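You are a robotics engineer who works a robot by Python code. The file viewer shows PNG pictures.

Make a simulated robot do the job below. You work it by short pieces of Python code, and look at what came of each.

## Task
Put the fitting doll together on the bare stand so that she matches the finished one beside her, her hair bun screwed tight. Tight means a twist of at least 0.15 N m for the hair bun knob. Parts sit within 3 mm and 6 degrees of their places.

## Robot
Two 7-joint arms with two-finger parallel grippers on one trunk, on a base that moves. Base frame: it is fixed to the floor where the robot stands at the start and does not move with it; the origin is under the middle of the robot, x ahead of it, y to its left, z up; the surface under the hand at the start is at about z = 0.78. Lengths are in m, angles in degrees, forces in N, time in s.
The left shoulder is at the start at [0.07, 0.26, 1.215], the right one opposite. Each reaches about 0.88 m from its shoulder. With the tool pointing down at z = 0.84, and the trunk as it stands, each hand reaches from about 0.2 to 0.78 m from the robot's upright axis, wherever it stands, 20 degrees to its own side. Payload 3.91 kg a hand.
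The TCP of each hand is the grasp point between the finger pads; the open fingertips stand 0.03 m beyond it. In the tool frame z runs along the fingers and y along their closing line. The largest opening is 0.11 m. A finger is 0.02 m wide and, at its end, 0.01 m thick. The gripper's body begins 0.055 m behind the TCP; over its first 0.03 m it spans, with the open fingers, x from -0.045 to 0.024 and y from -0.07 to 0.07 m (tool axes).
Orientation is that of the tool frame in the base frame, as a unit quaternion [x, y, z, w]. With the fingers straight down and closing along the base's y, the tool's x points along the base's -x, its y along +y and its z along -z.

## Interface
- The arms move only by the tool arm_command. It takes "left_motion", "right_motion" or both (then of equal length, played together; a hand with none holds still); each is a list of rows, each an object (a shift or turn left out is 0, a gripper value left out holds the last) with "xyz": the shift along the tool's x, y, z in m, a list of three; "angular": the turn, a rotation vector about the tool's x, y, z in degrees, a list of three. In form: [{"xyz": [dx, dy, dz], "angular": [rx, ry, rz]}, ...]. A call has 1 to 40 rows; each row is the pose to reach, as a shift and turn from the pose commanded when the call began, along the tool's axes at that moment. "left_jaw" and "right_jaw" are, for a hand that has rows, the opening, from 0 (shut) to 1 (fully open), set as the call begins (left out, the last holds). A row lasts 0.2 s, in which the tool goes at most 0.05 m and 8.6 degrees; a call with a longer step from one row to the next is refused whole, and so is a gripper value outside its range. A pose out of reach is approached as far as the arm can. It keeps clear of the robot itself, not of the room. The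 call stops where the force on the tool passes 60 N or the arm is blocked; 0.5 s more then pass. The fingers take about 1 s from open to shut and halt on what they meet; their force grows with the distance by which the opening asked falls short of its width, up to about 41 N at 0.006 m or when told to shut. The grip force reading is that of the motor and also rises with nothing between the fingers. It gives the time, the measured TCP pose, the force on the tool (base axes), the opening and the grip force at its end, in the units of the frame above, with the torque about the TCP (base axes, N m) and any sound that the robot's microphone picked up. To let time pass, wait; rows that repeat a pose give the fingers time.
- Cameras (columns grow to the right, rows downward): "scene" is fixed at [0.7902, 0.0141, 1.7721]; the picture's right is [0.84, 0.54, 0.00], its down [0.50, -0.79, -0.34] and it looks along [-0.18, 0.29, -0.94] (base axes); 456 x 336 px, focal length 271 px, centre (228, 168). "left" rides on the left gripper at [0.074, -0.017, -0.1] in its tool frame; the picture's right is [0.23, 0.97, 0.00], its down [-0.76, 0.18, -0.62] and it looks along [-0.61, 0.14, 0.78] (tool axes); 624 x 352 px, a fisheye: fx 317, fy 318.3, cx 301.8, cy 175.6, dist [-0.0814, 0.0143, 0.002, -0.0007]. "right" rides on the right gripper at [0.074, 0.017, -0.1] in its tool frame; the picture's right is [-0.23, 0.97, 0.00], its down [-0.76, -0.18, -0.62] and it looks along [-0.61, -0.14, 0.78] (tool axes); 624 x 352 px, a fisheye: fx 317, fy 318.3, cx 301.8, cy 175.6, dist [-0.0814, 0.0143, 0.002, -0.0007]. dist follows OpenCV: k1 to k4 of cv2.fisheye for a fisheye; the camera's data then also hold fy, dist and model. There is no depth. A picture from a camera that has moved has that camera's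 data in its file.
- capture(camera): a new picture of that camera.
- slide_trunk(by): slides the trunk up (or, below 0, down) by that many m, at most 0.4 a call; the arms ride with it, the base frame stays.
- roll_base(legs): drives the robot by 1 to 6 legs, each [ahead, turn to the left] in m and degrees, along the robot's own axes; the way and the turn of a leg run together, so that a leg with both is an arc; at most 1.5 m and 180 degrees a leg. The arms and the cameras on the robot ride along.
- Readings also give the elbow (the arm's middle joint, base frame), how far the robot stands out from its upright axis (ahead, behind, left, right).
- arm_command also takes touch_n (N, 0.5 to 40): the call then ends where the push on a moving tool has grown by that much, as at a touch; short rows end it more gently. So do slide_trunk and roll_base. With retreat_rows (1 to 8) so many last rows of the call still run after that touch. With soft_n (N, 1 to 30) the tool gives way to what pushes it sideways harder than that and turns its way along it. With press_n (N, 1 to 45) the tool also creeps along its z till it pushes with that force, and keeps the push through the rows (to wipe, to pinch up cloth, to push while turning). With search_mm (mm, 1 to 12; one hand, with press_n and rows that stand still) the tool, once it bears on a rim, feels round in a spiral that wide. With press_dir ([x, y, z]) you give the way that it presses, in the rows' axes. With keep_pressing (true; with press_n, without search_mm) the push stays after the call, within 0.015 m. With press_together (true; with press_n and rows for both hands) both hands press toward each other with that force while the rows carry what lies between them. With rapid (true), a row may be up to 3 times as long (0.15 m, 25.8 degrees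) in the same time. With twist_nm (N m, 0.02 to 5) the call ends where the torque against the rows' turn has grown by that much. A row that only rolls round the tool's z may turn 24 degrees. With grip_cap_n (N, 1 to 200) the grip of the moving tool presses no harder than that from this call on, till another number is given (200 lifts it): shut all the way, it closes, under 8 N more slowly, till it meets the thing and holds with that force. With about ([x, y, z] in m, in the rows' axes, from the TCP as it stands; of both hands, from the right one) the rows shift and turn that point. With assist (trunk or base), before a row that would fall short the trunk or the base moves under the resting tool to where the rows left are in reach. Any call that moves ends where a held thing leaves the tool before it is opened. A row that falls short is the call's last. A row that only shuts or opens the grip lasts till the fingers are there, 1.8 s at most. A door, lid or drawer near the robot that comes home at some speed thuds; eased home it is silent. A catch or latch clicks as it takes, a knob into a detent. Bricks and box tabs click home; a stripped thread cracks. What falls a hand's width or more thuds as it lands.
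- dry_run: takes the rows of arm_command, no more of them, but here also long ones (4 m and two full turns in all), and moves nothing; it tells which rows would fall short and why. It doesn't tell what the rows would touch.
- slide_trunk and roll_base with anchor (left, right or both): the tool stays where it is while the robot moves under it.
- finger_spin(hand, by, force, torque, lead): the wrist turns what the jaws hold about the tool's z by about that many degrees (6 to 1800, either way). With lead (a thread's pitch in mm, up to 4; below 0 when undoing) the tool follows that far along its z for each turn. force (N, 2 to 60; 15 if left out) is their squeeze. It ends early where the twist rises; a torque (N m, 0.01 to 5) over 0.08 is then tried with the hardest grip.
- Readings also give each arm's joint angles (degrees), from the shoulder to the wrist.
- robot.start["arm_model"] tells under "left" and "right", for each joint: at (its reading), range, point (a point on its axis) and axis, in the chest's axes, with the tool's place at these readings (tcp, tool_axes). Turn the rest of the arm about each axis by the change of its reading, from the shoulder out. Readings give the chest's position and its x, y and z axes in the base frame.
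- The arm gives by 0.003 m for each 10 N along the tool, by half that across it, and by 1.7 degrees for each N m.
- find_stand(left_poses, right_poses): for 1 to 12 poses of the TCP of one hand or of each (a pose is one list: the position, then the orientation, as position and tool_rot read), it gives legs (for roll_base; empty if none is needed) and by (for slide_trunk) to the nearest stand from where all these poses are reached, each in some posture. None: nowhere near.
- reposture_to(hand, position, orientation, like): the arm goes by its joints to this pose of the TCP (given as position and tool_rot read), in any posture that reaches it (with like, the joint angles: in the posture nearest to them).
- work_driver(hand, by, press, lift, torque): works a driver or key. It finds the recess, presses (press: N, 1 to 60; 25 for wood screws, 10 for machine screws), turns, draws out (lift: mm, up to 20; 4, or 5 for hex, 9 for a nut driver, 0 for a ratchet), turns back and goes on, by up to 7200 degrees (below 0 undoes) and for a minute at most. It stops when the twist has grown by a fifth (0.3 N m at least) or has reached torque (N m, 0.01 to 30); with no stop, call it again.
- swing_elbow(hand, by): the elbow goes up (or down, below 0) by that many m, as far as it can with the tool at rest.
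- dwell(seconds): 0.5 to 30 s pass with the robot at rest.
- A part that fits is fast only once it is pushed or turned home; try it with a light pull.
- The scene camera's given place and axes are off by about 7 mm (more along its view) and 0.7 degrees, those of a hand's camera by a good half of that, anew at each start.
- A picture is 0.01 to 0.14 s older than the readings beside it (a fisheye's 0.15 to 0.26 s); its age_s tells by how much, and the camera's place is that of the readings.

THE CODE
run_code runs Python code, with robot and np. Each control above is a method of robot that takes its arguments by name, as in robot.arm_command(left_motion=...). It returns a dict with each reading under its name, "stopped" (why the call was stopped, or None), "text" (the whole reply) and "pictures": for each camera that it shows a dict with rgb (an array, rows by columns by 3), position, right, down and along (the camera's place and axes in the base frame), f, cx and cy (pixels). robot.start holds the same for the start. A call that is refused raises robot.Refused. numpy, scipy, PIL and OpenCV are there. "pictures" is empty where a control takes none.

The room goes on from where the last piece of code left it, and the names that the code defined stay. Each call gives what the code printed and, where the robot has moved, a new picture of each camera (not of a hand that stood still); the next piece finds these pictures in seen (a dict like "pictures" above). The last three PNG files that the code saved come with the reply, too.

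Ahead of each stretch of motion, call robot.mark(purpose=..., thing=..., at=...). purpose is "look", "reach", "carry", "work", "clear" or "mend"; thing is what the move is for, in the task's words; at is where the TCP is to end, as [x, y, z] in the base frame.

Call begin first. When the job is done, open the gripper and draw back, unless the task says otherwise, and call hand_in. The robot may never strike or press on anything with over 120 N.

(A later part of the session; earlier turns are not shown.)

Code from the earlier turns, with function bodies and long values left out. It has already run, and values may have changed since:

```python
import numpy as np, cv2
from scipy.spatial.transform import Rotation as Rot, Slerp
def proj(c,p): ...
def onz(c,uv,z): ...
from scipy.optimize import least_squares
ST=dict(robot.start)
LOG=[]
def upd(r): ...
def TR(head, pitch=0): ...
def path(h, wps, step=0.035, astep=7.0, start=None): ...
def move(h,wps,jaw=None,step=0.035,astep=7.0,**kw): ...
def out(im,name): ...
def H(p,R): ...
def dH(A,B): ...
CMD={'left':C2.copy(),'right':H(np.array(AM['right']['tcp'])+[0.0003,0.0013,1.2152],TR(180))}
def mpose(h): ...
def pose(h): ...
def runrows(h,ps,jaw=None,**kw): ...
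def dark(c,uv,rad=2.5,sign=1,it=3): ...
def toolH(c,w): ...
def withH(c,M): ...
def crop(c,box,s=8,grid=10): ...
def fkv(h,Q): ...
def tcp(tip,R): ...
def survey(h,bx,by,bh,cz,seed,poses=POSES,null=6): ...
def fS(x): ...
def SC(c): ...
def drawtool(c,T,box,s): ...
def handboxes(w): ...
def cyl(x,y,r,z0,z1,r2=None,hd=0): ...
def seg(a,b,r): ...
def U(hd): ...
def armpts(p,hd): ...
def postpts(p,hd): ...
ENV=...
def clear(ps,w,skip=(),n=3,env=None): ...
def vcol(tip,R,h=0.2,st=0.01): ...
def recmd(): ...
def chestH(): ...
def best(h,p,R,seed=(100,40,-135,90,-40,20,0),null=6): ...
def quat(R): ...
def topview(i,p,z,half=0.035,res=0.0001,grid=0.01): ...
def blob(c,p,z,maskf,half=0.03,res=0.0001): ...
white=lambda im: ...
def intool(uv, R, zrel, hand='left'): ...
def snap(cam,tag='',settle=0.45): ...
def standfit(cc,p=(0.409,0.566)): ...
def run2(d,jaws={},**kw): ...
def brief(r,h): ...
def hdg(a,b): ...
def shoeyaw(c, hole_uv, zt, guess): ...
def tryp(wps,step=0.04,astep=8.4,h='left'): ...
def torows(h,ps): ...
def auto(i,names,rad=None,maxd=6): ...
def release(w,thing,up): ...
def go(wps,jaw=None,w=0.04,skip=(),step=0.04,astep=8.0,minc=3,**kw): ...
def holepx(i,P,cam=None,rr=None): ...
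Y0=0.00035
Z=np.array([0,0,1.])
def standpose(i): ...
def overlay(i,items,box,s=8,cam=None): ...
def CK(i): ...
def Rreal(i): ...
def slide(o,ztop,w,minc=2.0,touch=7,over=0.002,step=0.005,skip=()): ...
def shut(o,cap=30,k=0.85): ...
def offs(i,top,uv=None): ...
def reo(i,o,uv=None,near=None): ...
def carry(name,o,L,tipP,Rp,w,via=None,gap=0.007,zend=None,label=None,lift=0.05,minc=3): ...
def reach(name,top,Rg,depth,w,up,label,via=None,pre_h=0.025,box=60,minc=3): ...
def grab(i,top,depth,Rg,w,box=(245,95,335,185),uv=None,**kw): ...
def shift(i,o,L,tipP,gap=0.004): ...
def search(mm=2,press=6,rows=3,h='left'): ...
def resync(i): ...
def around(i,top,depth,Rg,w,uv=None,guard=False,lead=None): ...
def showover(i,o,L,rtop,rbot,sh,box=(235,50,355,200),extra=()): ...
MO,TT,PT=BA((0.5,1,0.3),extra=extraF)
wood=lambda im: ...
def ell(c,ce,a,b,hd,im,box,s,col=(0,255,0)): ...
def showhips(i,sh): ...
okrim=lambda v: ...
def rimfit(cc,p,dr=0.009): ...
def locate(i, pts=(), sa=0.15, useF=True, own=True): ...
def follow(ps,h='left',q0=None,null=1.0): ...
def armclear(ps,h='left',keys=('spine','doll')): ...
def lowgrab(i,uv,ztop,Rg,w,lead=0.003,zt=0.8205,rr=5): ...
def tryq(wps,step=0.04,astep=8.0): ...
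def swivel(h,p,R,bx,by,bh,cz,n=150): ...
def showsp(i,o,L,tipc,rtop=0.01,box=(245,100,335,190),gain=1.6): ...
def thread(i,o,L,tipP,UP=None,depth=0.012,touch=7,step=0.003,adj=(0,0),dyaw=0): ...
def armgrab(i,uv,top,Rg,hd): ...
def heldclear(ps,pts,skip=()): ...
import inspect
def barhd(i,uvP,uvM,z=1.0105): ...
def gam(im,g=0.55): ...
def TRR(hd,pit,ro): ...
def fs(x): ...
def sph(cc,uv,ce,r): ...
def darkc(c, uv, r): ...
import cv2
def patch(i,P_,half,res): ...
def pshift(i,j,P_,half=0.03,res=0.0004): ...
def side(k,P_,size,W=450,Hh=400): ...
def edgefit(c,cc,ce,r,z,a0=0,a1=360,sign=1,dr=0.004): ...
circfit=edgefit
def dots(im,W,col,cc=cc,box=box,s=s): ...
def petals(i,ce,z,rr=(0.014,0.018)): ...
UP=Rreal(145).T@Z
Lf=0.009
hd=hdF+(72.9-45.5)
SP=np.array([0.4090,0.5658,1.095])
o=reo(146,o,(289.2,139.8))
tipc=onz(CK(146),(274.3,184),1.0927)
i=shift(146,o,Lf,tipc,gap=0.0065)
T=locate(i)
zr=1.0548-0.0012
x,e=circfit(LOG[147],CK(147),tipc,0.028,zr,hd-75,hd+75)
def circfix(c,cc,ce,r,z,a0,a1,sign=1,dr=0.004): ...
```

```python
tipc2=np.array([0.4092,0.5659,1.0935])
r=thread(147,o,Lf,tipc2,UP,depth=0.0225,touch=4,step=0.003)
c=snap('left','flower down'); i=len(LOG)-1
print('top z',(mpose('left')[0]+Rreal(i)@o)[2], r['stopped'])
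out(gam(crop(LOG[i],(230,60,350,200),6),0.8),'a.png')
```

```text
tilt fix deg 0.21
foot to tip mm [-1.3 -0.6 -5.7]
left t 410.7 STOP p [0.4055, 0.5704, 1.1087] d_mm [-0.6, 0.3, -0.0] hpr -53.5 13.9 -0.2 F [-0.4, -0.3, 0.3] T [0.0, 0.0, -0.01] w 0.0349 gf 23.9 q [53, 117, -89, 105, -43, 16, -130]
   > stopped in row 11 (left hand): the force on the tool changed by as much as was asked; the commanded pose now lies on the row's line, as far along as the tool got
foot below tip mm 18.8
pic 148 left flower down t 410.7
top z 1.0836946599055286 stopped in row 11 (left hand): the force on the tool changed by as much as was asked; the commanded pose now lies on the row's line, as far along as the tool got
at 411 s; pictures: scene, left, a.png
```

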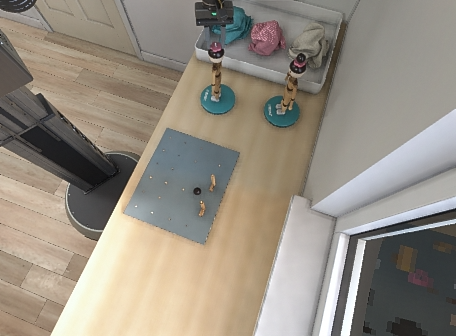

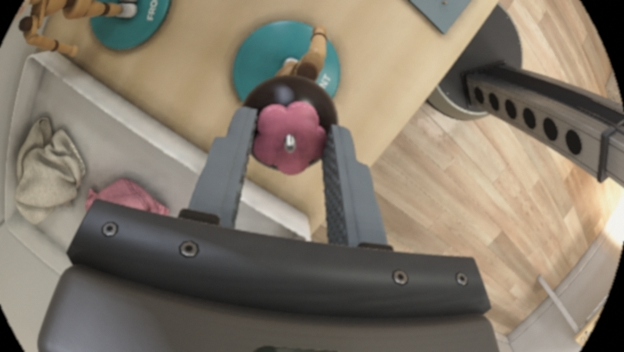

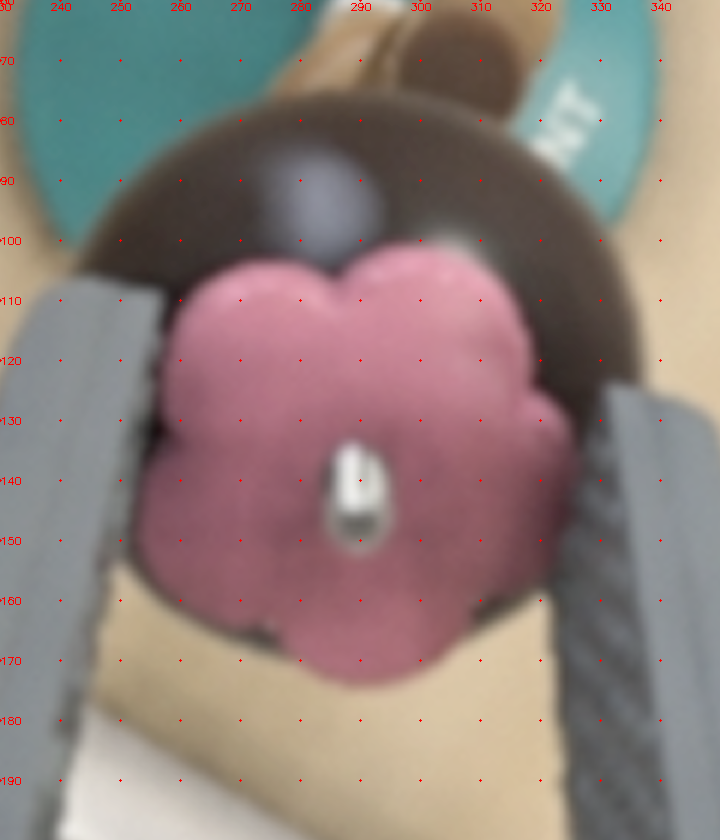

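```python
BN=np.array([0.567,0.18,0.798])
ims=[gam(side(k,BN,0.05,330,330)['rgb'],0.55) for k in (107,136,135)]
ims2=[side(k,np.r_[SP[:2],1.088],0.024,330,330)['rgb'] for k in (104,112,142)]
out(np.vstack([np.hstack(ims),np.hstack(ims2)]),'a.png')
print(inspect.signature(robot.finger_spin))
p0,R0=pose('left')
for hd in (0,15,30,45,60):
    Rp=TR(hd,0); P_=tcp(SP+Z*0.014,Rp)
    print(hd,tryq([(p0+Z*0.04,R0),(P_+[0.03,-0.06,0.0],Rp),(P_,Rp)])[:110])
```

```text
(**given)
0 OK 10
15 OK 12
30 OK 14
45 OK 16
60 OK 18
at 411 s; pictures: scene, a.png
```

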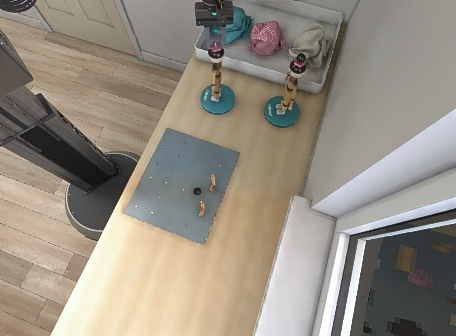

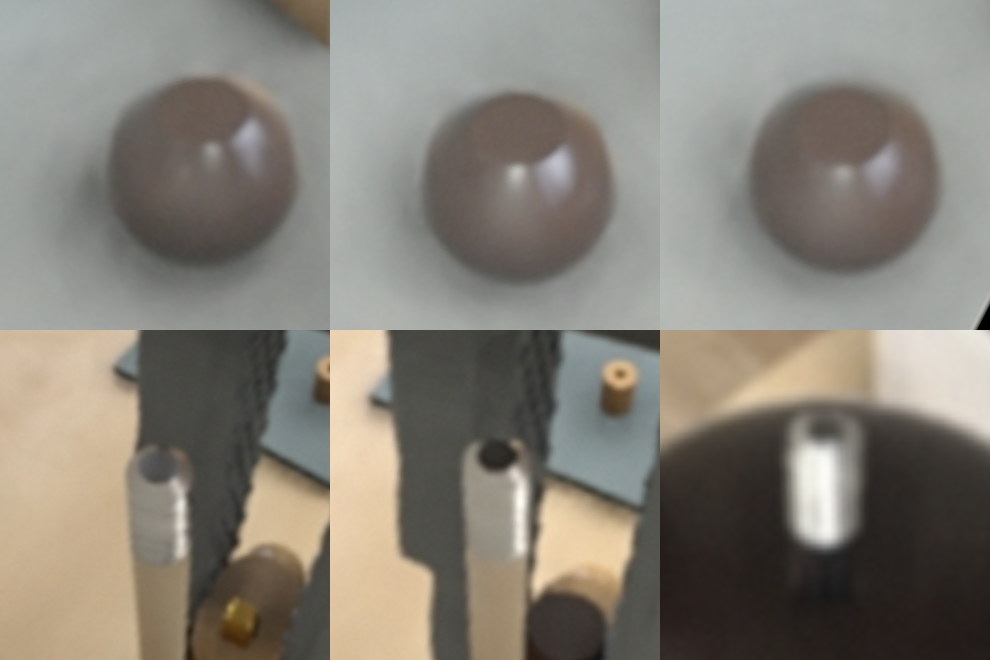

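```python
from scipy.ndimage import map_coordinates as mc
rows=[]
for k,uv in ((104,(336.5,174.5)),(105,None),(103,(322.5,144.7)),(112,(317.7,196.5))):
    cc=CK(k)
    if uv is None: uv=dark(LOG[k],(335.5,174),5)
    tip=onz(cc,uv,1.0945); v=np.array(cc['position'])-tip; a0=np.degrees(np.arctan2(v[1],v[0]))
    zs=np.arange(0.002,-0.018,-0.00004); A=np.arange(-80,80,1.0)
    W=np.array([[tip+0.0024*U(a0+a)+Z*z for a in A] for z in zs]); q=proj(cc,W.reshape(-1,3)).reshape(len(zs),len(A),2).astype(np.float32)
    im=cv2.remap(LOG[k]['rgb'],q[...,0],q[...,1],cv2.INTER_CUBIC).astype(float); im=np.clip((im-im[100:300].mean())*2.0+140,0,255).astype(np.uint8)
    for z in range(0,18,2): cv2.putText(im,str(z),(0,int((0.002+z/1000)/0.00004)+4),0,0.4,(255,0,0),1)
    rows.append(im)
out(np.hstack(rows),'a.png')
```

```text
at 411 s; pictures: a.png
```

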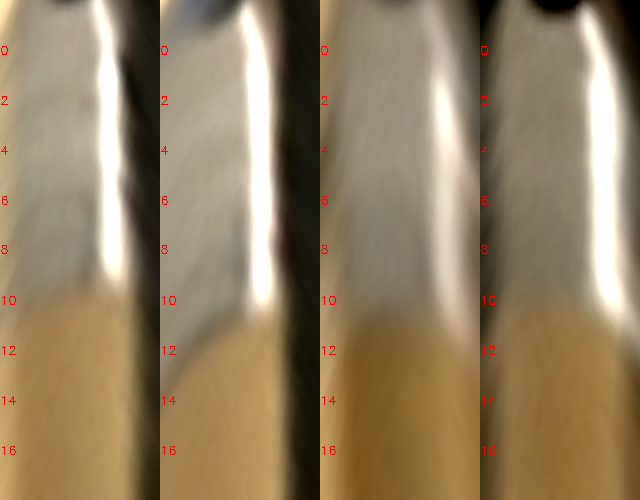

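```python
for k,uv in ((135,(118.5,51.5)),(136,(89,68)),(107,(511,83))):
    pass
def sphfit(k,ce,r0):
    cc=CK(k); im=LOG[k]['rgb'].astype(float).mean(2); C0=np.array(cc['position']); v=ce-C0; d=np.linalg.norm(v); v/=d; e1=np.cross(v,Z); e1/=np.linalg.norm(e1); e2=np.cross(v,e1); P=[]
    for a in np.radians(np.arange(0,360,6)):
        t=np.arange(r0*0.65,r0*1.35,0.00005); uv=proj(cc,ce+t[:,None]*(np.cos(a)*e1+np.sin(a)*e2)); g=np.gradient(mc(im,[uv[:,1],uv[:,0]],order=3)); P.append(t[g.argmax()]*np.array([np.cos(a),np.sin(a)]))
    P=np.array(P); s=least_squares(lambda x:(np.hypot(P[:,0]-x[0],P[:,1]-x[1])-x[2])*1000,[0,0,r0],loss='soft_l1',f_scale=0.2); w=ce+s.x[0]*e1+s.x[1]*e2
    return C0,(w-C0)/np.linalg.norm(w-C0),s.x[2]
Ls=[sphfit(k,np.array([0.569,0.179,0.797]),0.0138) for k in (106,107,109,135,136,138)]
A=sum(np.eye(3)-np.outer(d,d) for _,d,_ in Ls); b=sum((np.eye(3)-np.outer(d,d))@C for C,d,_ in Ls); cB=np.linalg.solve(A,b); print(cB,[round(x[2],4) for x in Ls])
ENV['bun']=cyl(cB[0],cB[1],0.014,0.786,0.81)
for hd in range(-80,130,15):
    Rg=TR(hd,0); pg=np.r_[cB[:2],0.8235]; print(hd,clear([(pg,Rg)],0.042,skip=('bun',),n=2))
```

```text
[0.57053952 0.17435846 0.80194738] [np.float64(0.0145), np.float64(0.0146), np.float64(0.0146), np.float64(0.0149), np.float64(0.0148), np.float64(0.0148)]
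-80 [('postA', 'body', 13.3), ('postB', 'finger', 14.1)]
-65 [('postB', 'body', 11.6), ('postA', 'body', 23.4)]
-50 [('postB', 'body', 6.2), ('pegs', 'finger', 24.5)]
-35 [('postB', 'body', 10.4), ('pegs', 'finger', 29.0)]
-20 [('postB', 'body', 10.1), ('postA', 'body', 30.4)]
-5 [('postB', 'body', 5.7), ('postA', 'body', 24.5)]
10 [('postB', 'body', 13.8), ('postA', 'body', 14.9)]
25 [('postA', 'body', 2.1), ('postB', 'body', 26.3)]
40 [('postA', 'body', 1.0), ('postB', 'cam', 31.7)]
55 [('postA', 'body', 3.3), ('postB', 'cam', 31.7)]
70 [('postA', 'body', 1.4), ('pegs', 'finger', 26.1)]
85 [('postA', 'body', 0.4), ('postB', 'finger', 19.8)]
100 [('postA', 'body', 13.3), ('postB', 'finger', 14.1)]
115 [('postA', 'bump', 10.8), ('postB', 'body', 11.6)]
at 411 s; pictures: none, as the robot has not moved
```

```python
ENV['postA']=np.vstack([ENV['postA'],cyl(0.626,0.137,0.004,0.884,0.893),cyl(0.626,0.137,0.008,0.87,0.885)]); ENV['postB']=np.vstack([ENV['postB'],cyl(0.6055,0.2345,0.004,0.884,0.893),cyl(0.6055,0.2345,0.008,0.87,0.885)])
ENV['flowerOn']=cyl(SP[0],SP[1],0.0185,1.0745,1.0837)
print([(b[0],b[1],b[2]) for b in handboxes(0.042)])
hdB=10; RgB=TR(hdB,0); pgB=np.r_[cB[:2],0.8235]; preB=pgB+Z*0.045
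p0,R0=pose('left')
wB=[(p0+Z*0.012,R0,0.012),(p0+Z*0.033+[0.002,-0.003,0],R0,0.03),(p0+Z*0.04+[0.02,-0.05,0],TR(-50,13)),(np.array([0.48,0.38,1.09]),TR(-28,8)),(np.array([0.535,0.245,0.985]),TR(-2,2)),(preB+[-0.008,0.012,0.04],RgB),(preB+[-0.001,0.002,0.014],RgB),(preB+Z*0.003,RgB),(preB,RgB),(preB,RgB)]
ps,ok=tryp(wB,0.045,8.3); print(clear(ps[1:],0.046,n=5)); print(armclear(ps)); print(clear([(pgB+Z*z,RgB) for z in (0,0.02,0.04)],0.046,n=6))
```

```text
[('finger', (-0.0105, -0.0305, 0), (0.0105, -0.021, 0.031)), ('finger', (-0.011, -0.035, -0.042), (0.011, -0.021, 0)), ('finger', (-0.018, -0.037000000000000005, -0.055), (0.018, -0.019000000000000003, -0.042)), ('finger', (-0.0105, 0.021, 0), (0.0105, 0.0305, 0.031)), ('finger', (-0.011, 0.021, -0.042), (0.011, 0.035, 0)), ('finger', (-0.018, 0.019000000000000003, -0.055), (0.018, 0.037000000000000005, -0.042)), ('body', (-0.024, -0.053, -0.105), (0.024, 0.053, -0.055)), ('bump', (-0.046, -0.017, -0.098), (-0.024, 0.017, -0.055)), ('wrist', (-0.04, -0.04, -0.15), (0.04, 0.04, -0.105)), ('wrist2', (-0.06, -0.06, -0.24), (0.06, 0.06, -0.15)), ('cam', (0.07, -0.035, -0.135), (0.108, 0.003, -0.093)), ('brk', (0.03, -0.025, -0.125), (0.08, 0.005, -0.105))]
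19 every row is in reach
[('spine', 'finger', 23.4), ('flowerOn', 'finger', 25.8), ('postA', 'finger', 28.4), ('bun', 'finger', 28.9), ('postB', 'finger', 29.3)]
({'spine': 158, 'doll': 269}, [51.0, 42.0, -80.0, 78.0, -66.0, -23.0, -32.0])
[('bun', 'finger', 9.0), ('postB', 'body', 12.9), ('postA', 'body', 14.9), ('pegs', 'finger', 49.5), ('doll', '', 9000.0), ('leg', '', 9000.0)]
at 411 s; pictures: scene
```

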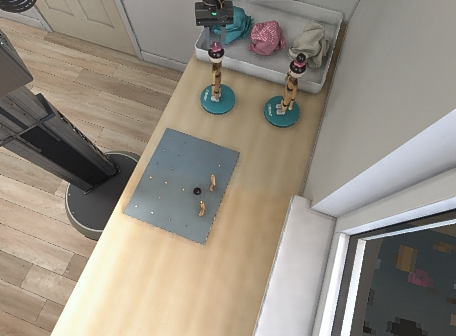

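```python
p0,R0=release(0.046,'flower',0.033)
robot.mark(purpose='reach',thing='hair bun',at=pgB.tolist())
r=go(wB,jaw=0.046/0.11,w=0.046,step=0.045,astep=8.3)
c=snap('left','pre bun'); i=len(LOG)-1; uv=proj(CK(i),cB)[0]; print(uv.round(1))
out(gam(crop(c,(uv[0]-45,uv[1]-45,uv[0]+45,uv[1]+45),9),0.6),'a.png')
```

```text
left t 411.3 ok p [0.4056, 0.5706, 1.1084] d_mm [-0.5, 0.5, -0.3] hpr -53.5 13.9 -0.2 F [-1.3, 0.1, -0.4] T [0.02, -0.04, 0.01] w 0.0457 gf 0.1 q [53, 117, -90, 105, -43, 16, -130]
19 every row is in reach
[('spine', 'finger', 23.4), ('flowerOn', 'finger', 25.8), ('postA', 'finger', 28.4)]
left t 415.3 ok p [0.5702, 0.1731, 0.8669] d_mm [-0.3, -1.3, -1.6] hpr 9.8 0.0 -0.2 F [-1.1, 0.2, -0.6] T [-0.01, 0.02, 0.01] w 0.0457 gf 0.0 q [53, 42, -85, 78, -64, -22, -31]
pic 149 left pre bun t 415.3
[292.2 101.5]
at 415 s; pictures: scene, left, a.png
```

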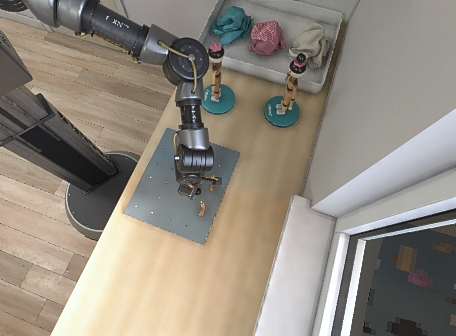

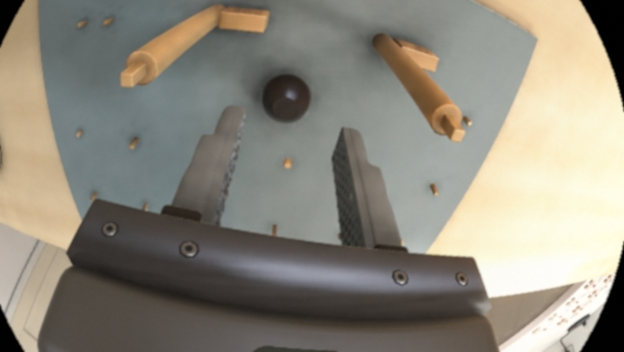

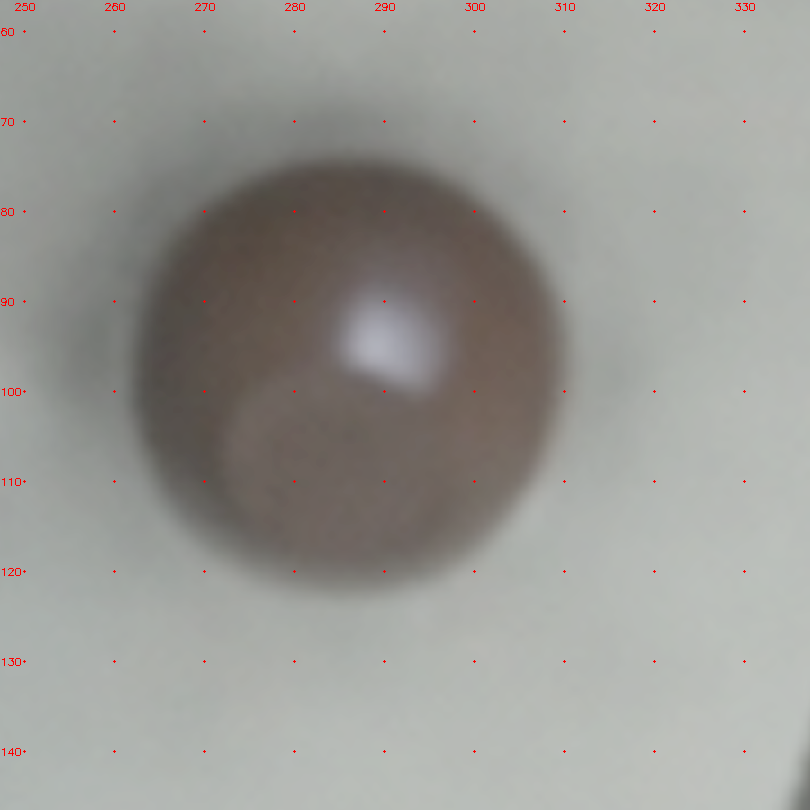

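```python
dz=CMD['left'][2,3]-toolH(LOG[149],(1,1,0.5))[2,3]; print(dz)
C0,d,rr_=sphfit(149,onz(CK(149),(286.3,98.3),0.7967),0.0143); print(rr_)
for z in (0.7945,0.7965,0.7985): print(z,(C0+d*(z-C0[2])/d[2]).round(4),onz(CK(149),(284.5,108.3),z+0.0125).round(4))
print('posts',onz(CK(149),(457,136),0.893).round(4),onz(CK(149),(127,78),0.893).round(4))
cB=C0+d*(0.7955+dz-C0[2])/d[2]
pgB=np.r_[cB[:2],0.8222+dz]-Y0*RgB[:,1]; print(pgB)
for nm,uv in (('A',(457,136)),('B',(127,78))): print(nm,(RgB.T@(onz(CK(149),uv,0.893)-pgB)*1000).round(0))
```

```text
0.0011838544737672319
0.014844194403977547
0.7945 [0.5679 0.1778 0.7945] [0.567  0.1776 0.807 ]
0.7965 [0.5688 0.178  0.7965] [0.568  0.1779 0.809 ]
0.7985 [0.5697 0.1783 0.7985] [0.5689 0.1782 0.811 ]
posts [0.6229 0.1362 0.893 ] [0.6027 0.2376 0.893 ]
[0.56879308 0.17837321 0.82338385]
A [ 46.  51. -70.]
B [ 44. -52. -70.]
at 415 s; pictures: none, as the robot has not moved
```

```python
p0,_=pose('left')
r=move('left',[(np.r_[pgB[:2],p0[2]-0.02],RgB,0.01),(pgB+Z*0.005,RgB,0.01),(pgB+Z*0.001,RgB),(pgB,RgB),(pgB,RgB)],jaw=0.040/0.11)
c=snap('left','around bun'); i=len(LOG)-1
dz=CMD['left'][2,3]-toolH(LOG[i],(1,1,0.5))[2,3]; print(dz)
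C0,d,rr_=sphfit(i,cB,0.0143); cB2=C0+d*(0.7955+dz-C0[2])/d[2]; p,R=pose('left'); print(rr_,cB2.round(4),'in tool',(Rreal(i).T@(cB2-p)*1000).round(1))
out(gam(crop(c,(240,85,345,180),8),0.6),'a.png')
```

```text
left t 417.2 ok p [0.5678, 0.1785, 0.8225] d_mm [-1.0, 0.1, -0.9] hpr 9.8 0.1 -0.2 F [-0.6, -0.3, -0.3] T [-0.03, 0.02, 0.0] w 0.0399 gf 0.1 q [50, 39, -86, 70, -57, -20, -37]
pic 150 left around bun t 417.2
0.0009471148959627751
0.014627236874121206 [0.5693 0.1769 0.7964] in tool [ 0.2  1.6 26.9]
at 417 s; pictures: scene, left, a.png
```

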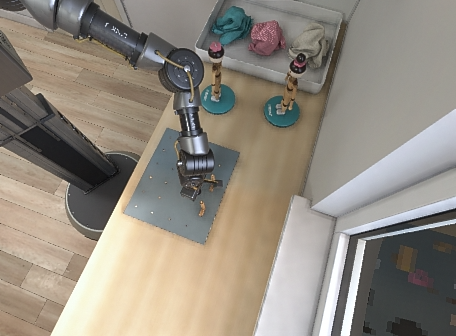

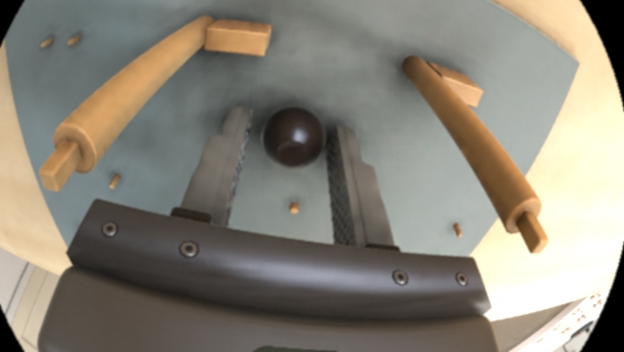

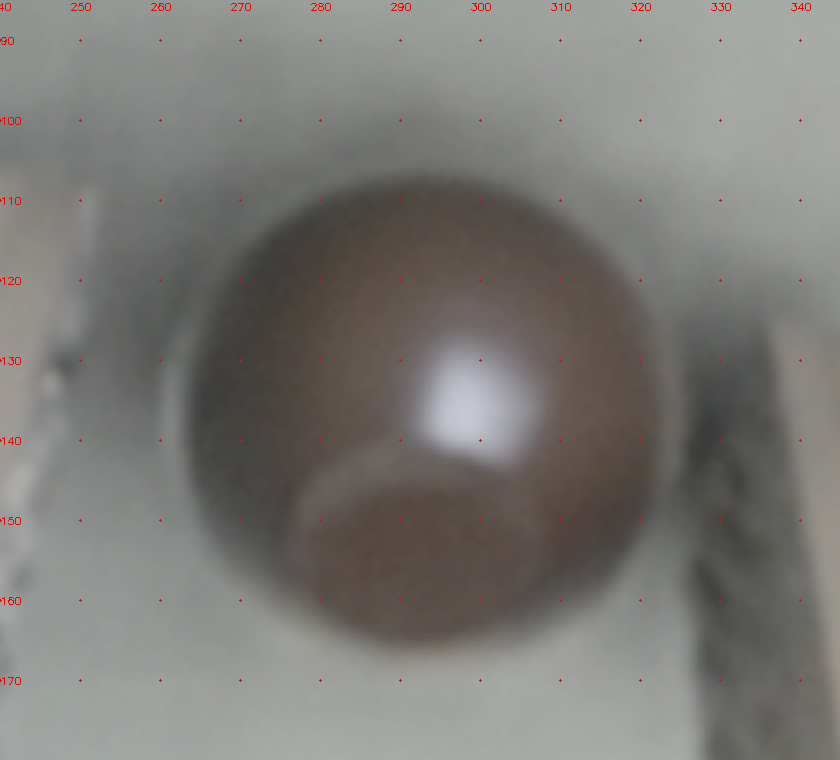

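```python
oB=Rreal(i).T@(cB2-p)
i=shut(oB,cap=30)
C0,d,rr_=sphfit(i,cB2,0.0143); p,R=pose('left')
for z in (0.7955,0.797): 
    cB3=C0+d*(z+dz-C0[2])/d[2]; print(z,round(rr_*np.linalg.norm(cB3-C0)/np.linalg.norm(cB2-C0),4),'in tool',(Rreal(i).T@(cB3-p)*1000).round(1))
out(gam(crop(LOG[i],(240,85,345,180),8),0.6),'a.png')
```

```text
left t 418.6 ok p [0.5676, 0.1767, 0.8218] d_mm [-1.4, -0.6, -1.6] hpr 9.8 0.1 -0.2 F [0.2, -0.5, -0.1] T [0.0, 0.03, 0.0] w 0.0291 gf 28.4 q [50, 39, -86, 70, -57, -20, -37]
pic 151 left gripped t 418.6
0.7955 0.0149 in tool [ 0.5  0.5 26.9]
0.797 0.0148 in tool [ 1.4  0.3 25.4]
at 419 s; pictures: scene, left, a.png
```

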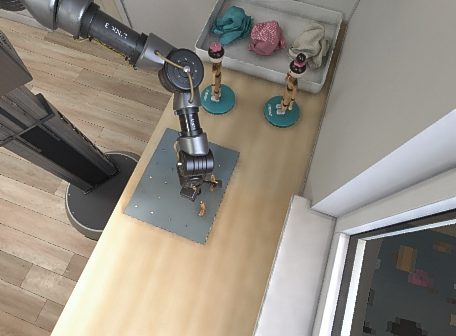

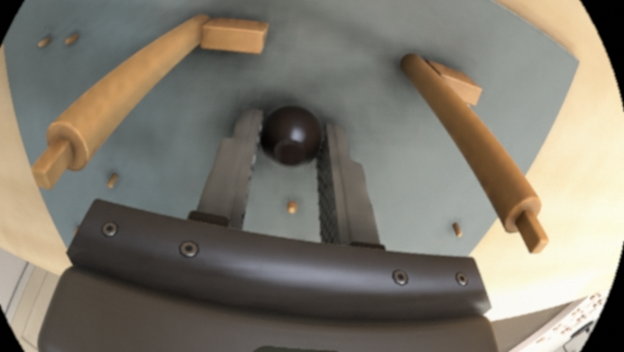

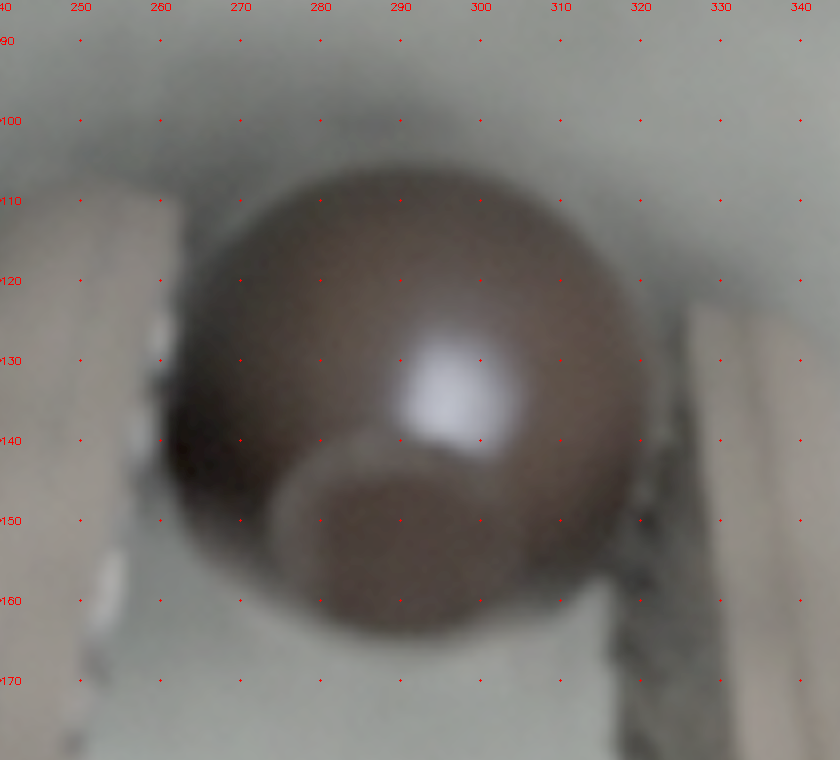

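```python
oB=np.array([0.0011,0.00035,0.0257]); Lb=0.011; UP=Rreal(151).T@Z
ENV.pop('bun',None)
hd=30; Rp=TR(hd,0); u=U(hd); SP=np.array([0.4092,0.5659,1.0945]); pt=SP+Z*(Lb+0.010)-Rp@oB; pv=pt-u*0.011
T=H(pv,Rp)@MO['left']; print(proj(withH(LOG[151],T),SP)[0])
p0,R0=pose('left')
wQ=[(p0+Z*0.014,R0,0.007),(p0+Z*0.06+[-0.004,0,0],R0,0.03),(np.array([0.53,0.225,0.97]),TR(13,0)),(np.array([0.445,0.41,1.115]),TR(25,0)),(pv+[0.006,-0.045,0.005],Rp),(pv+[0.001,-0.012,0.002],Rp),(pv+[0,-0.002,0.0],Rp),(pv,Rp),(pv,Rp)]
print(pt,tryq(wQ+[(pt,Rp),(pt-Z*0.02,Rp)],0.045),armclear(path('left',wQ,0.045,8)))
robot.mark(purpose='carry',thing='hair bun',at=(pt-Z*0.012).tolist())
r=go(wQ,w=0.03,step=0.045)
c=snap('left','bun before spine',settle=0.6); i=len(LOG)-1
print(proj(CK(i),SP)[0].round(1),dH(LOG[i]['cmd'],toolH(LOG[i],(1,1,0.5))))
out(gam(crop(LOG[i],(235,35,350,175),7),0.7),'a.png')
```

```text
[296.50085364  97.2766333 ]
[0.40807237 0.56565311 1.1412    ] OK 22 ({'spine': 178, 'doll': 277}, [65.0, 114.0, -81.0, 112.0, -74.0, 4.0, -41.0])
20 every row is in reach
[('spine', 'finger', 15.2), ('postB', 'body', 15.7), ('postA', 'body', 18.1)]
left t 422.9 ok p [0.3973, 0.5598, 1.1434] d_mm [-1.2, -0.4, 2.2] hpr 29.4 0.3 -0.2 F [0.4, -0.7, -0.9] T [0.01, -0.01, 0.04] w 0.0293 gf 24.3 q [50, 115, -74, 113, -64, 6, -39]
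pic 152 left bun before spine t 422.9
[296.5  97.6] ([-0.01, 0.31, -1.83], [0.17, 0.28, 0.4])
at 423 s; pictures: scene, left, a.png
```

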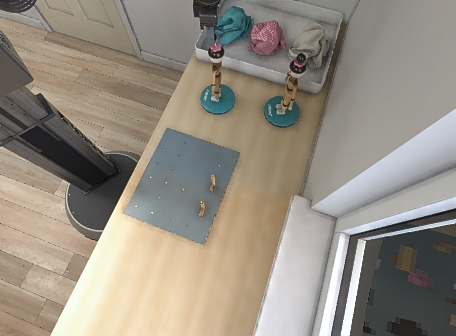

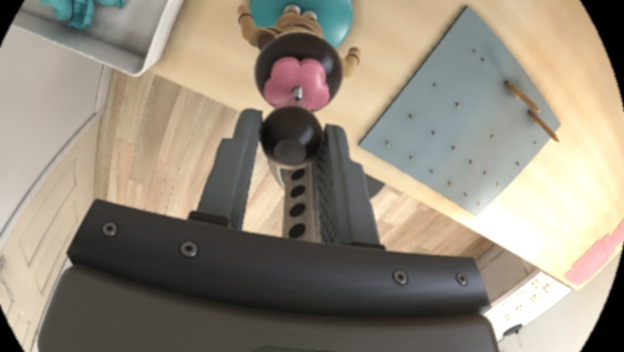

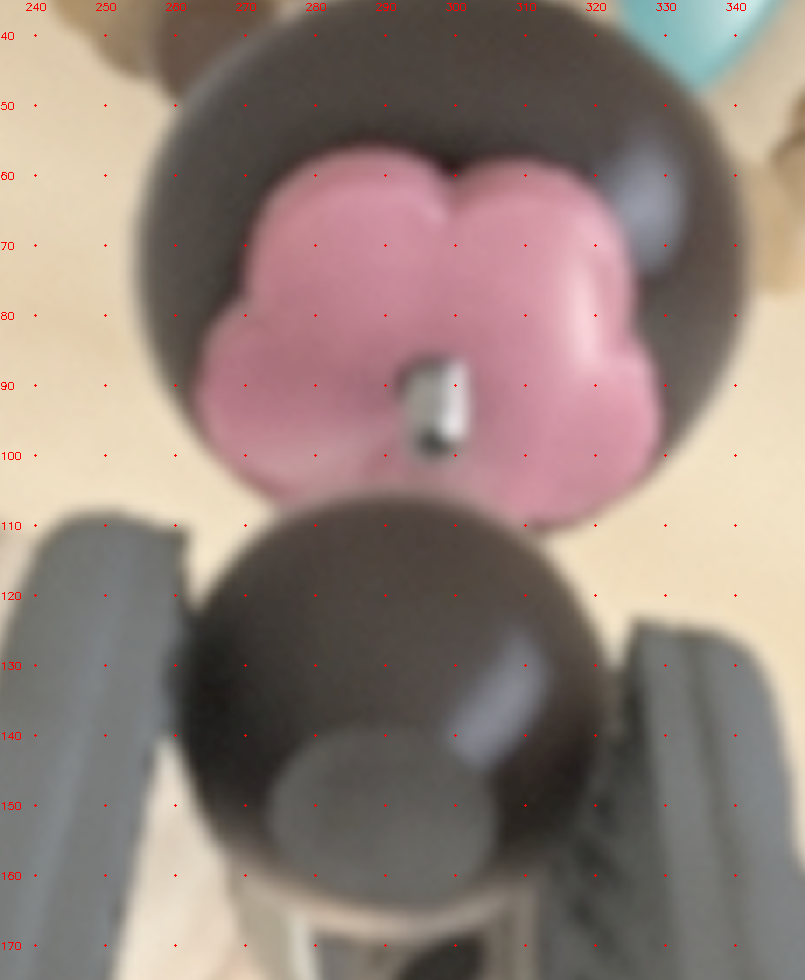

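```python
for z in (1.0915,1.0927,1.094): print(z,onz(CK(152),(296.8,97.9),z).round(4))
for z in (1.052,1.0535): print(circfit(LOG[152],CK(152),SP,0.028,z,hd-100,hd+100),circfix(LOG[152],CK(152),SP,0.028,z,hd-100,hd+100))
C0,d,rr_=sphfit(152,pose('left')[0]+Rreal(152)@oB,0.015); p,R=pose('left'); t=C0+d*((p+Rreal(152)@oB)[2]-C0[2])/d[2]; print('bun in tool',(Rreal(152).T@(t-p)*1000).round(1),rr_)
tipc=onz(CK(152),(296.8,97.9),1.0927)
i=shift(152,oB,Lb,tipc,gap=0.005)
print(dH(LOG[i]['cmd'],toolH(LOG[i],(1,1,0.5))))
for z in (1.052,1.0535): print(circfit(LOG[i],CK(i),SP,0.028,z,hd-100,hd+100),circfix(LOG[i],CK(i),SP,0.028,z,hd-100,hd+100))
out(gam(crop(LOG[i],(235,35,350,175),7),0.7),'a.png')
```

```text
1.0915 [0.4081 0.5648 1.0915]
1.0927 [0.4086 0.5652 1.0927]
1.094 [0.409  0.5655 1.094 ]
(array([0.40790034, 0.56429251, 0.02832292]), np.float64(0.3163101815909912)) (array([0.4083, 0.5644]), np.float64(0.34))
(array([0.40833547, 0.56466662, 0.02809787]), np.float64(0.4369877443916467)) (array([0.4084, 0.5647]), np.float64(0.4))
bun in tool [ 1.3  0.2 25.7] 0.014806264990332045
shift mm [  8.8   4.6 -11.8]
left t 424.0 ok p [0.4078, 0.5643, 1.1341] d_mm [0.4, -0.5, -0.3] hpr 29.4 0.3 -0.2 F [-0.2, 0.3, 0.0] T [0.02, -0.03, -0.01] w 0.0293 gf 25.1 q [50, 114, -75, 110, -64, 6, -40]
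pic 153 left shifted t 424.0
([0.95, 0.55, 0.2], [0.13, 0.28, 0.4])
(array([0.40787389, 0.5642781 , 0.02850649]), np.float64(0.21250184752075033)) (array([0.4083, 0.5646]), np.float64(0.35))
(array([0.40831544, 0.56475533, 0.02828174]), np.float64(0.3108151297702504)) (array([0.4086, 0.5648]), np.float64(0.31))
at 424 s; pictures: scene, left, a.png
```

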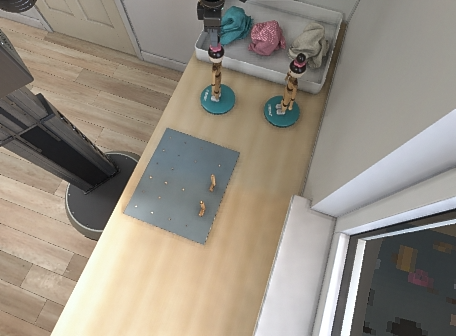

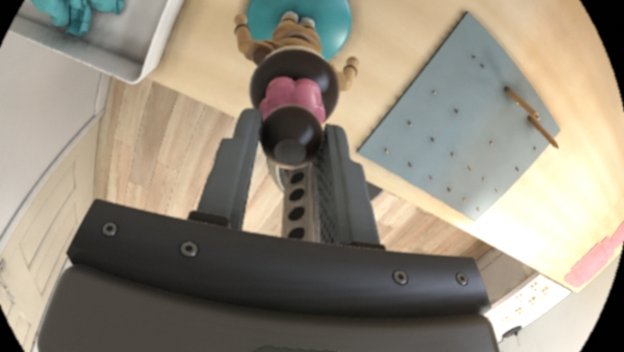

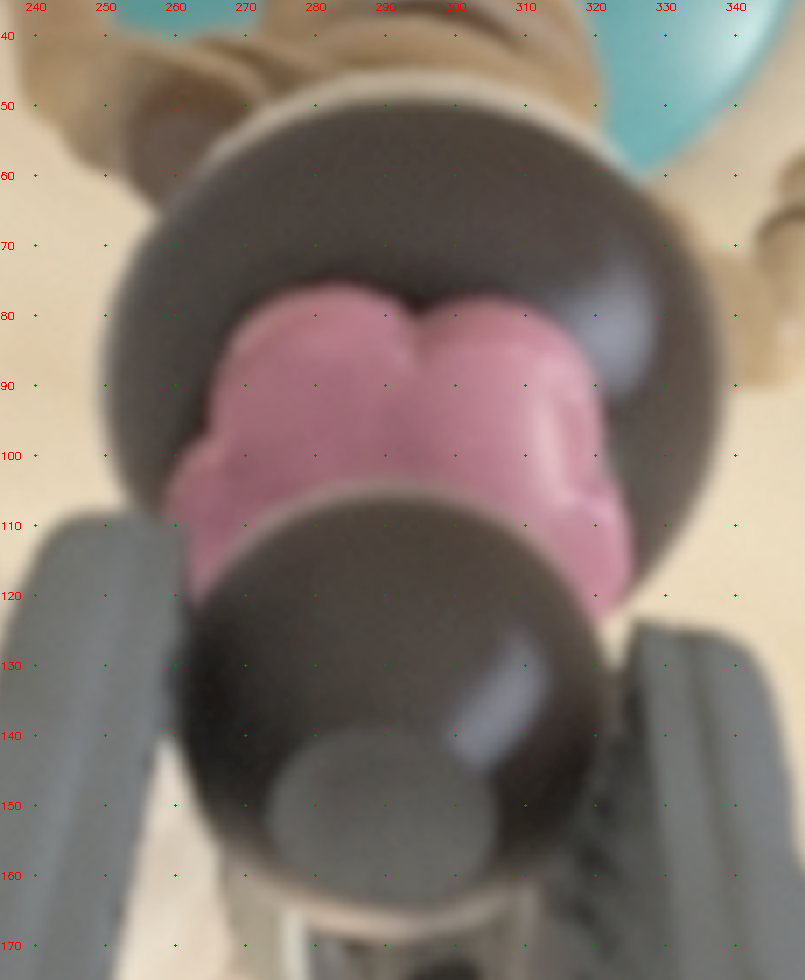

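```python
tipc2=np.array([0.4090,0.5654,1.0945])
r=thread(153,oB,Lb,tipc2,UP,depth=0.0105,touch=4,step=0.002)
c=snap('left','bun on tip'); i=len(LOG)-1
print(r['text'])
out(gam(crop(LOG[i],(235,35,350,175),7),0.7),'a.png')
```

```text
tilt fix deg 0.21
foot to tip mm [ 0.5  0.3 -3.2]
left t 426.4 STOP p [0.4065, 0.5645, 1.1224] d_mm [-1.4, -0.6, -0.0] hpr 29.4 0.3 -0.2 F [0.5, -1.1, -0.4] T [-0.02, 0.0, 0.02] w 0.0293 gf 24.5 q [50, 113, -77, 110, -62, 5, -40]
   > stopped in row 8 (left hand): the force on the tool changed by as much as was asked; the commanded pose now lies on the row's line, as far along as the tool got
foot below tip mm 8.8
pic 154 left bun on tip t 426.4
time_s: 426.4
left_position: [0.4065, 0.5645, 1.1224]
left_tool_rot: [0.967, 0.254, 0.002, -0.002]
left_wrist_force: [0.5, -1.1, -0.4]
left_ft_torque: [-0.02, 0.0, 0.02]
left_grip_width: 0.0293
left_gripper_force: 24.5
left_joint angles: [49.7, 112.8, -76.9, 109.9, -61.9, 5.2, -40.1]
left_elbow: [0.1986, 0.5899, 1.4949]
right_position: [0.3093, -0.4679, 1.3307]
right_tool_rot: [0.501, 0.865, 0.0, -0.001]
right_wrist_force: [0.5, 0.4, 0.4]
right_ft_torque: [0.01, 0.01, 0.02]
right_grip_width: 0.1098
right_gripper_force: 0.0
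right_joint angles: [140.3, 42.8, -127.5, 117.5, -74.0, 31.0, -162.9]
right_elbow: [0.0838, -0.5625, 1.627]
left joints allow a turn about the tool's z of: [130.0, -210.0]
trunk travel left (down, up): [-0.922, 0.018]
robot x, y, heading: [0.0014, 0.0011, -20.0]
stands out: [0.505, 0.284, 0.762, 0.579]
chest position: [-0.0009, -0.0008, 1.4124]
chest axes: [[0.9394, -0.3428, 0.0], [0.3428, 0.9394, 0.0], [0.0, 0.0, 1.0]]
stopped in row 8 (left hand): the force on the tool changed by as much as was asked; the commanded pose now lies on the row's line, as far along as the tool got
at 426 s; pictures: scene, left, a.png
```

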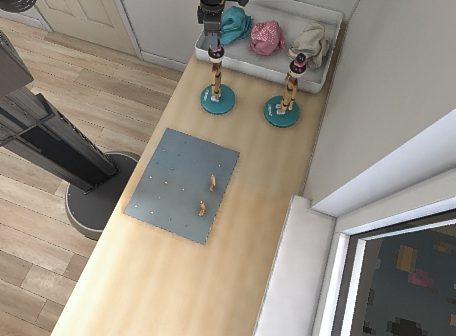

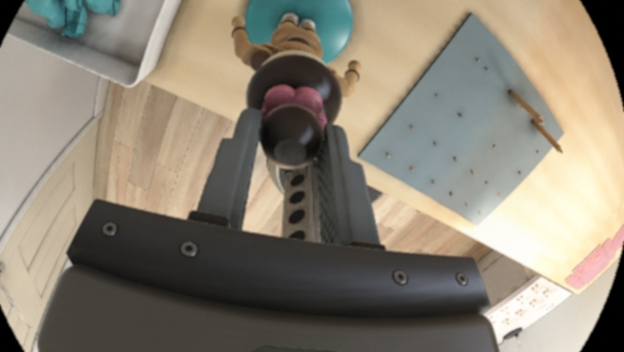

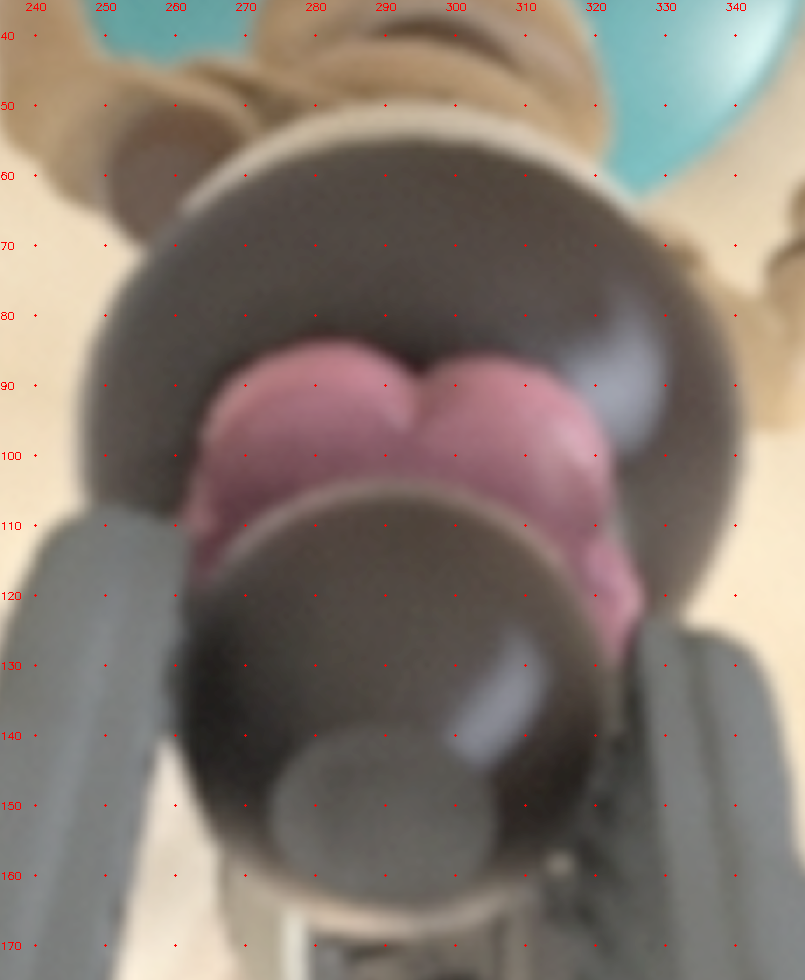

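```python
def screw(ang,step=8.0,**kw):
    p,R=pose('left'); a=p+R@np.array([oB[0],oB[1],0]); n=int(np.ceil(abs(ang)/step)); ps=[]
    for k in range(1,n+1):
        D=Rot.from_rotvec(R[:,2]*np.radians(ang*k/n)).as_matrix(); ps.append((a+D@(p-a),D@R))
    return runrows('left',ps,**kw)
z0=mpose('left')[0][2]
robot.mark(purpose='work',thing='hair bun',at=(mpose('left')[0]-Z*0.002).tolist())
r=screw(112,press_n=4,twist_nm=0.10)
c=snap('left','first stroke'); i=len(LOG)-1
print('dz mm',(mpose('left')[0][2]-z0)*1000, r['stopped'],ST['left_ft_torque'])
out(gam(crop(LOG[i],(235,35,350,175),7),0.7),'a.png')
```

```text
   (cmd reset)
left t 429.6 ok p [0.4086, 0.5674, 1.1217] d_mm [0.0, 0.0, 0.0] hpr -82.1 -0.3 -0.2 F [0.0, 3.3, 7.7] T [0.02, 0.0, 0.01] w 0.0293 gf 24.5 q [35, 114, -71, 110, -52, 8, -150]
pic 155 left first stroke t 429.6
dz mm -0.700000000000145 None [0.02, 0.0, 0.01]
at 430 s; pictures: scene, left, a.png
```

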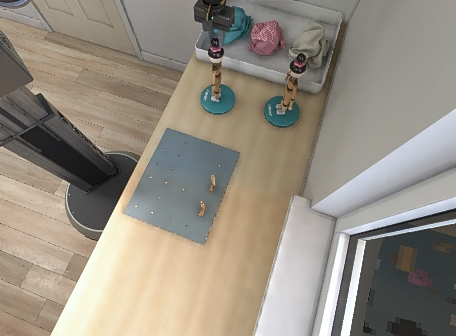

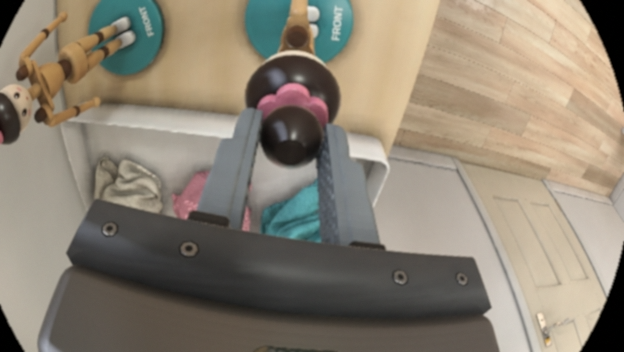

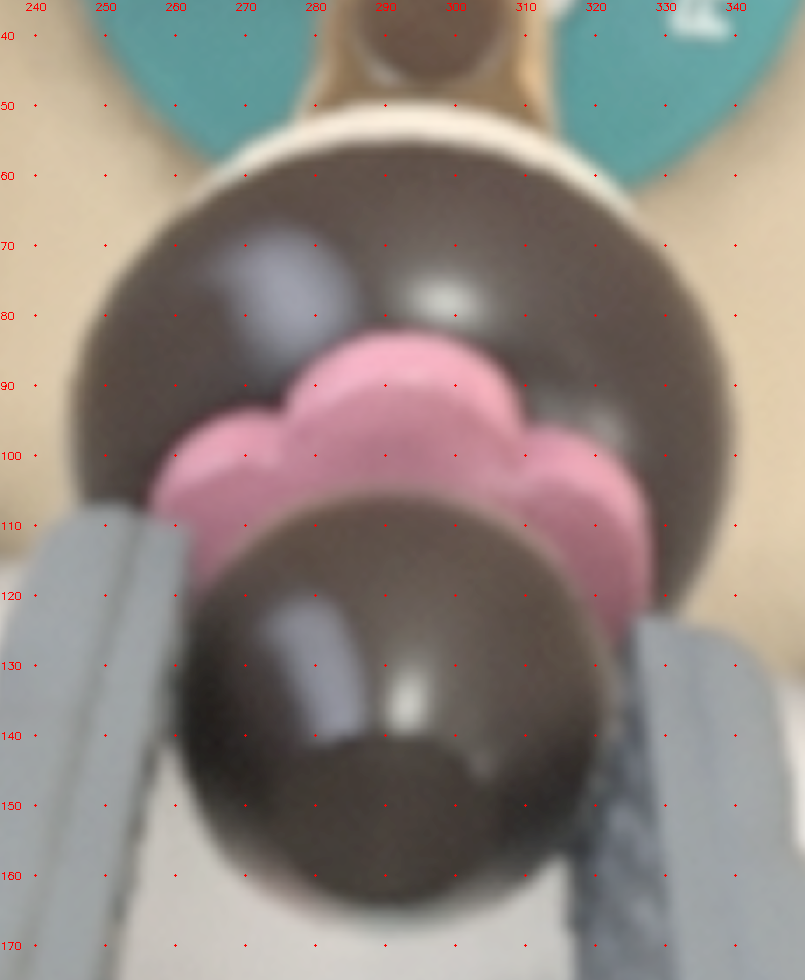

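```python
print(ST['left_wrist_force'], petals(155,np.r_[SP[:2],1.083],1.083))
F=np.array(ST['left_wrist_force']); p,R=pose('left')
dq=np.r_[F[:2]*0.00017,max(0,F[2]-1.5)*0.0003]; print(dq)
r=runrows('left',[(p+dq,R)])
```

```text
[0.0, 3.3, 7.7] (np.float64(5.1), np.float64(0.017), np.float64(0.0007), array([0.4088, 0.56  ]))
[0.       0.000561 0.00186 ]
left t 430.0 ok p [0.4088, 0.5678, 1.1217] d_mm [0.2, -0.2, -1.9] hpr -82.1 -0.2 -0.1 F [-0.4, 2.2, 0.8] T [0.12, -0.07, -0.01] w 0.0293 gf 25.1 q [35, 114, -71, 110, -52, 8, -150]
at 430 s; pictures: scene
```

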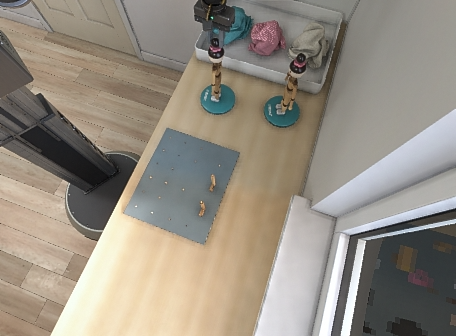

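```python
z0=mpose('left')[0][2]
r=robot.finger_spin(hand='left',by=360,force=15,torque=0.2,lead=1.2); upd(r)
print(r['text'])
p,R=mpose('left'); CMD['left']=H(p,R)
c=snap('left','spin1'); i=len(LOG)-1
out(gam(crop(LOG[i],(235,35,350,175),7),0.7),'a.png')
```

```text
time_s: 456.5
left_position: [0.4084, 0.5653, 1.1207]
left_tool_rot: [0.753, -0.658, -0.001, -0.006]
left_wrist_force: [0.3, -0.5, -0.6]
left_mean force: [0.31, -0.08, -0.05]
left_ft_torque: [-0.01, -0.01, 0.01]
left_grip_width: 0.0455
left_gripper_force: 0.0
left_joint angles: [11.1, 119.1, -64.6, 111.7, -33.4, 10.2, -145.1]
left_elbow: [0.2568, 0.5506, 1.5713]
right_position: [0.3091, -0.4662, 1.3307]
right_tool_rot: [0.501, 0.865, 0.0, -0.001]
right_wrist_force: [-0.4, -0.1, 0.0]
right_mean force: [0.05, 0.13, -0.29]
right_ft_torque: [-0.01, -0.02, -0.01]
right_grip_width: 0.1098
right_gripper_force: 0.0
right_joint angles: [140.3, 42.8, -127.5, 117.5, -74.0, 31.0, -162.9]
right_elbow: [0.0843, -0.5628, 1.6272]
trunk travel left (down, up): [-0.922, 0.018]
robot x, y, heading: [0.0015, 0.0011, -20.0]
stands out: [0.505, 0.284, 0.718, 0.579]
chest position: [-0.0003, -0.0001, 1.4114]
chest axes: [[0.9394, -0.3428, -0.0001], [0.3428, 0.9394, -0.0001], [0.0001, 0.0001, 1.0]]
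fingers rolled: 360.0
strokes: 3
pic 156 left spin1 t 456.5
at 457 s; pictures: scene, left, a.png
```

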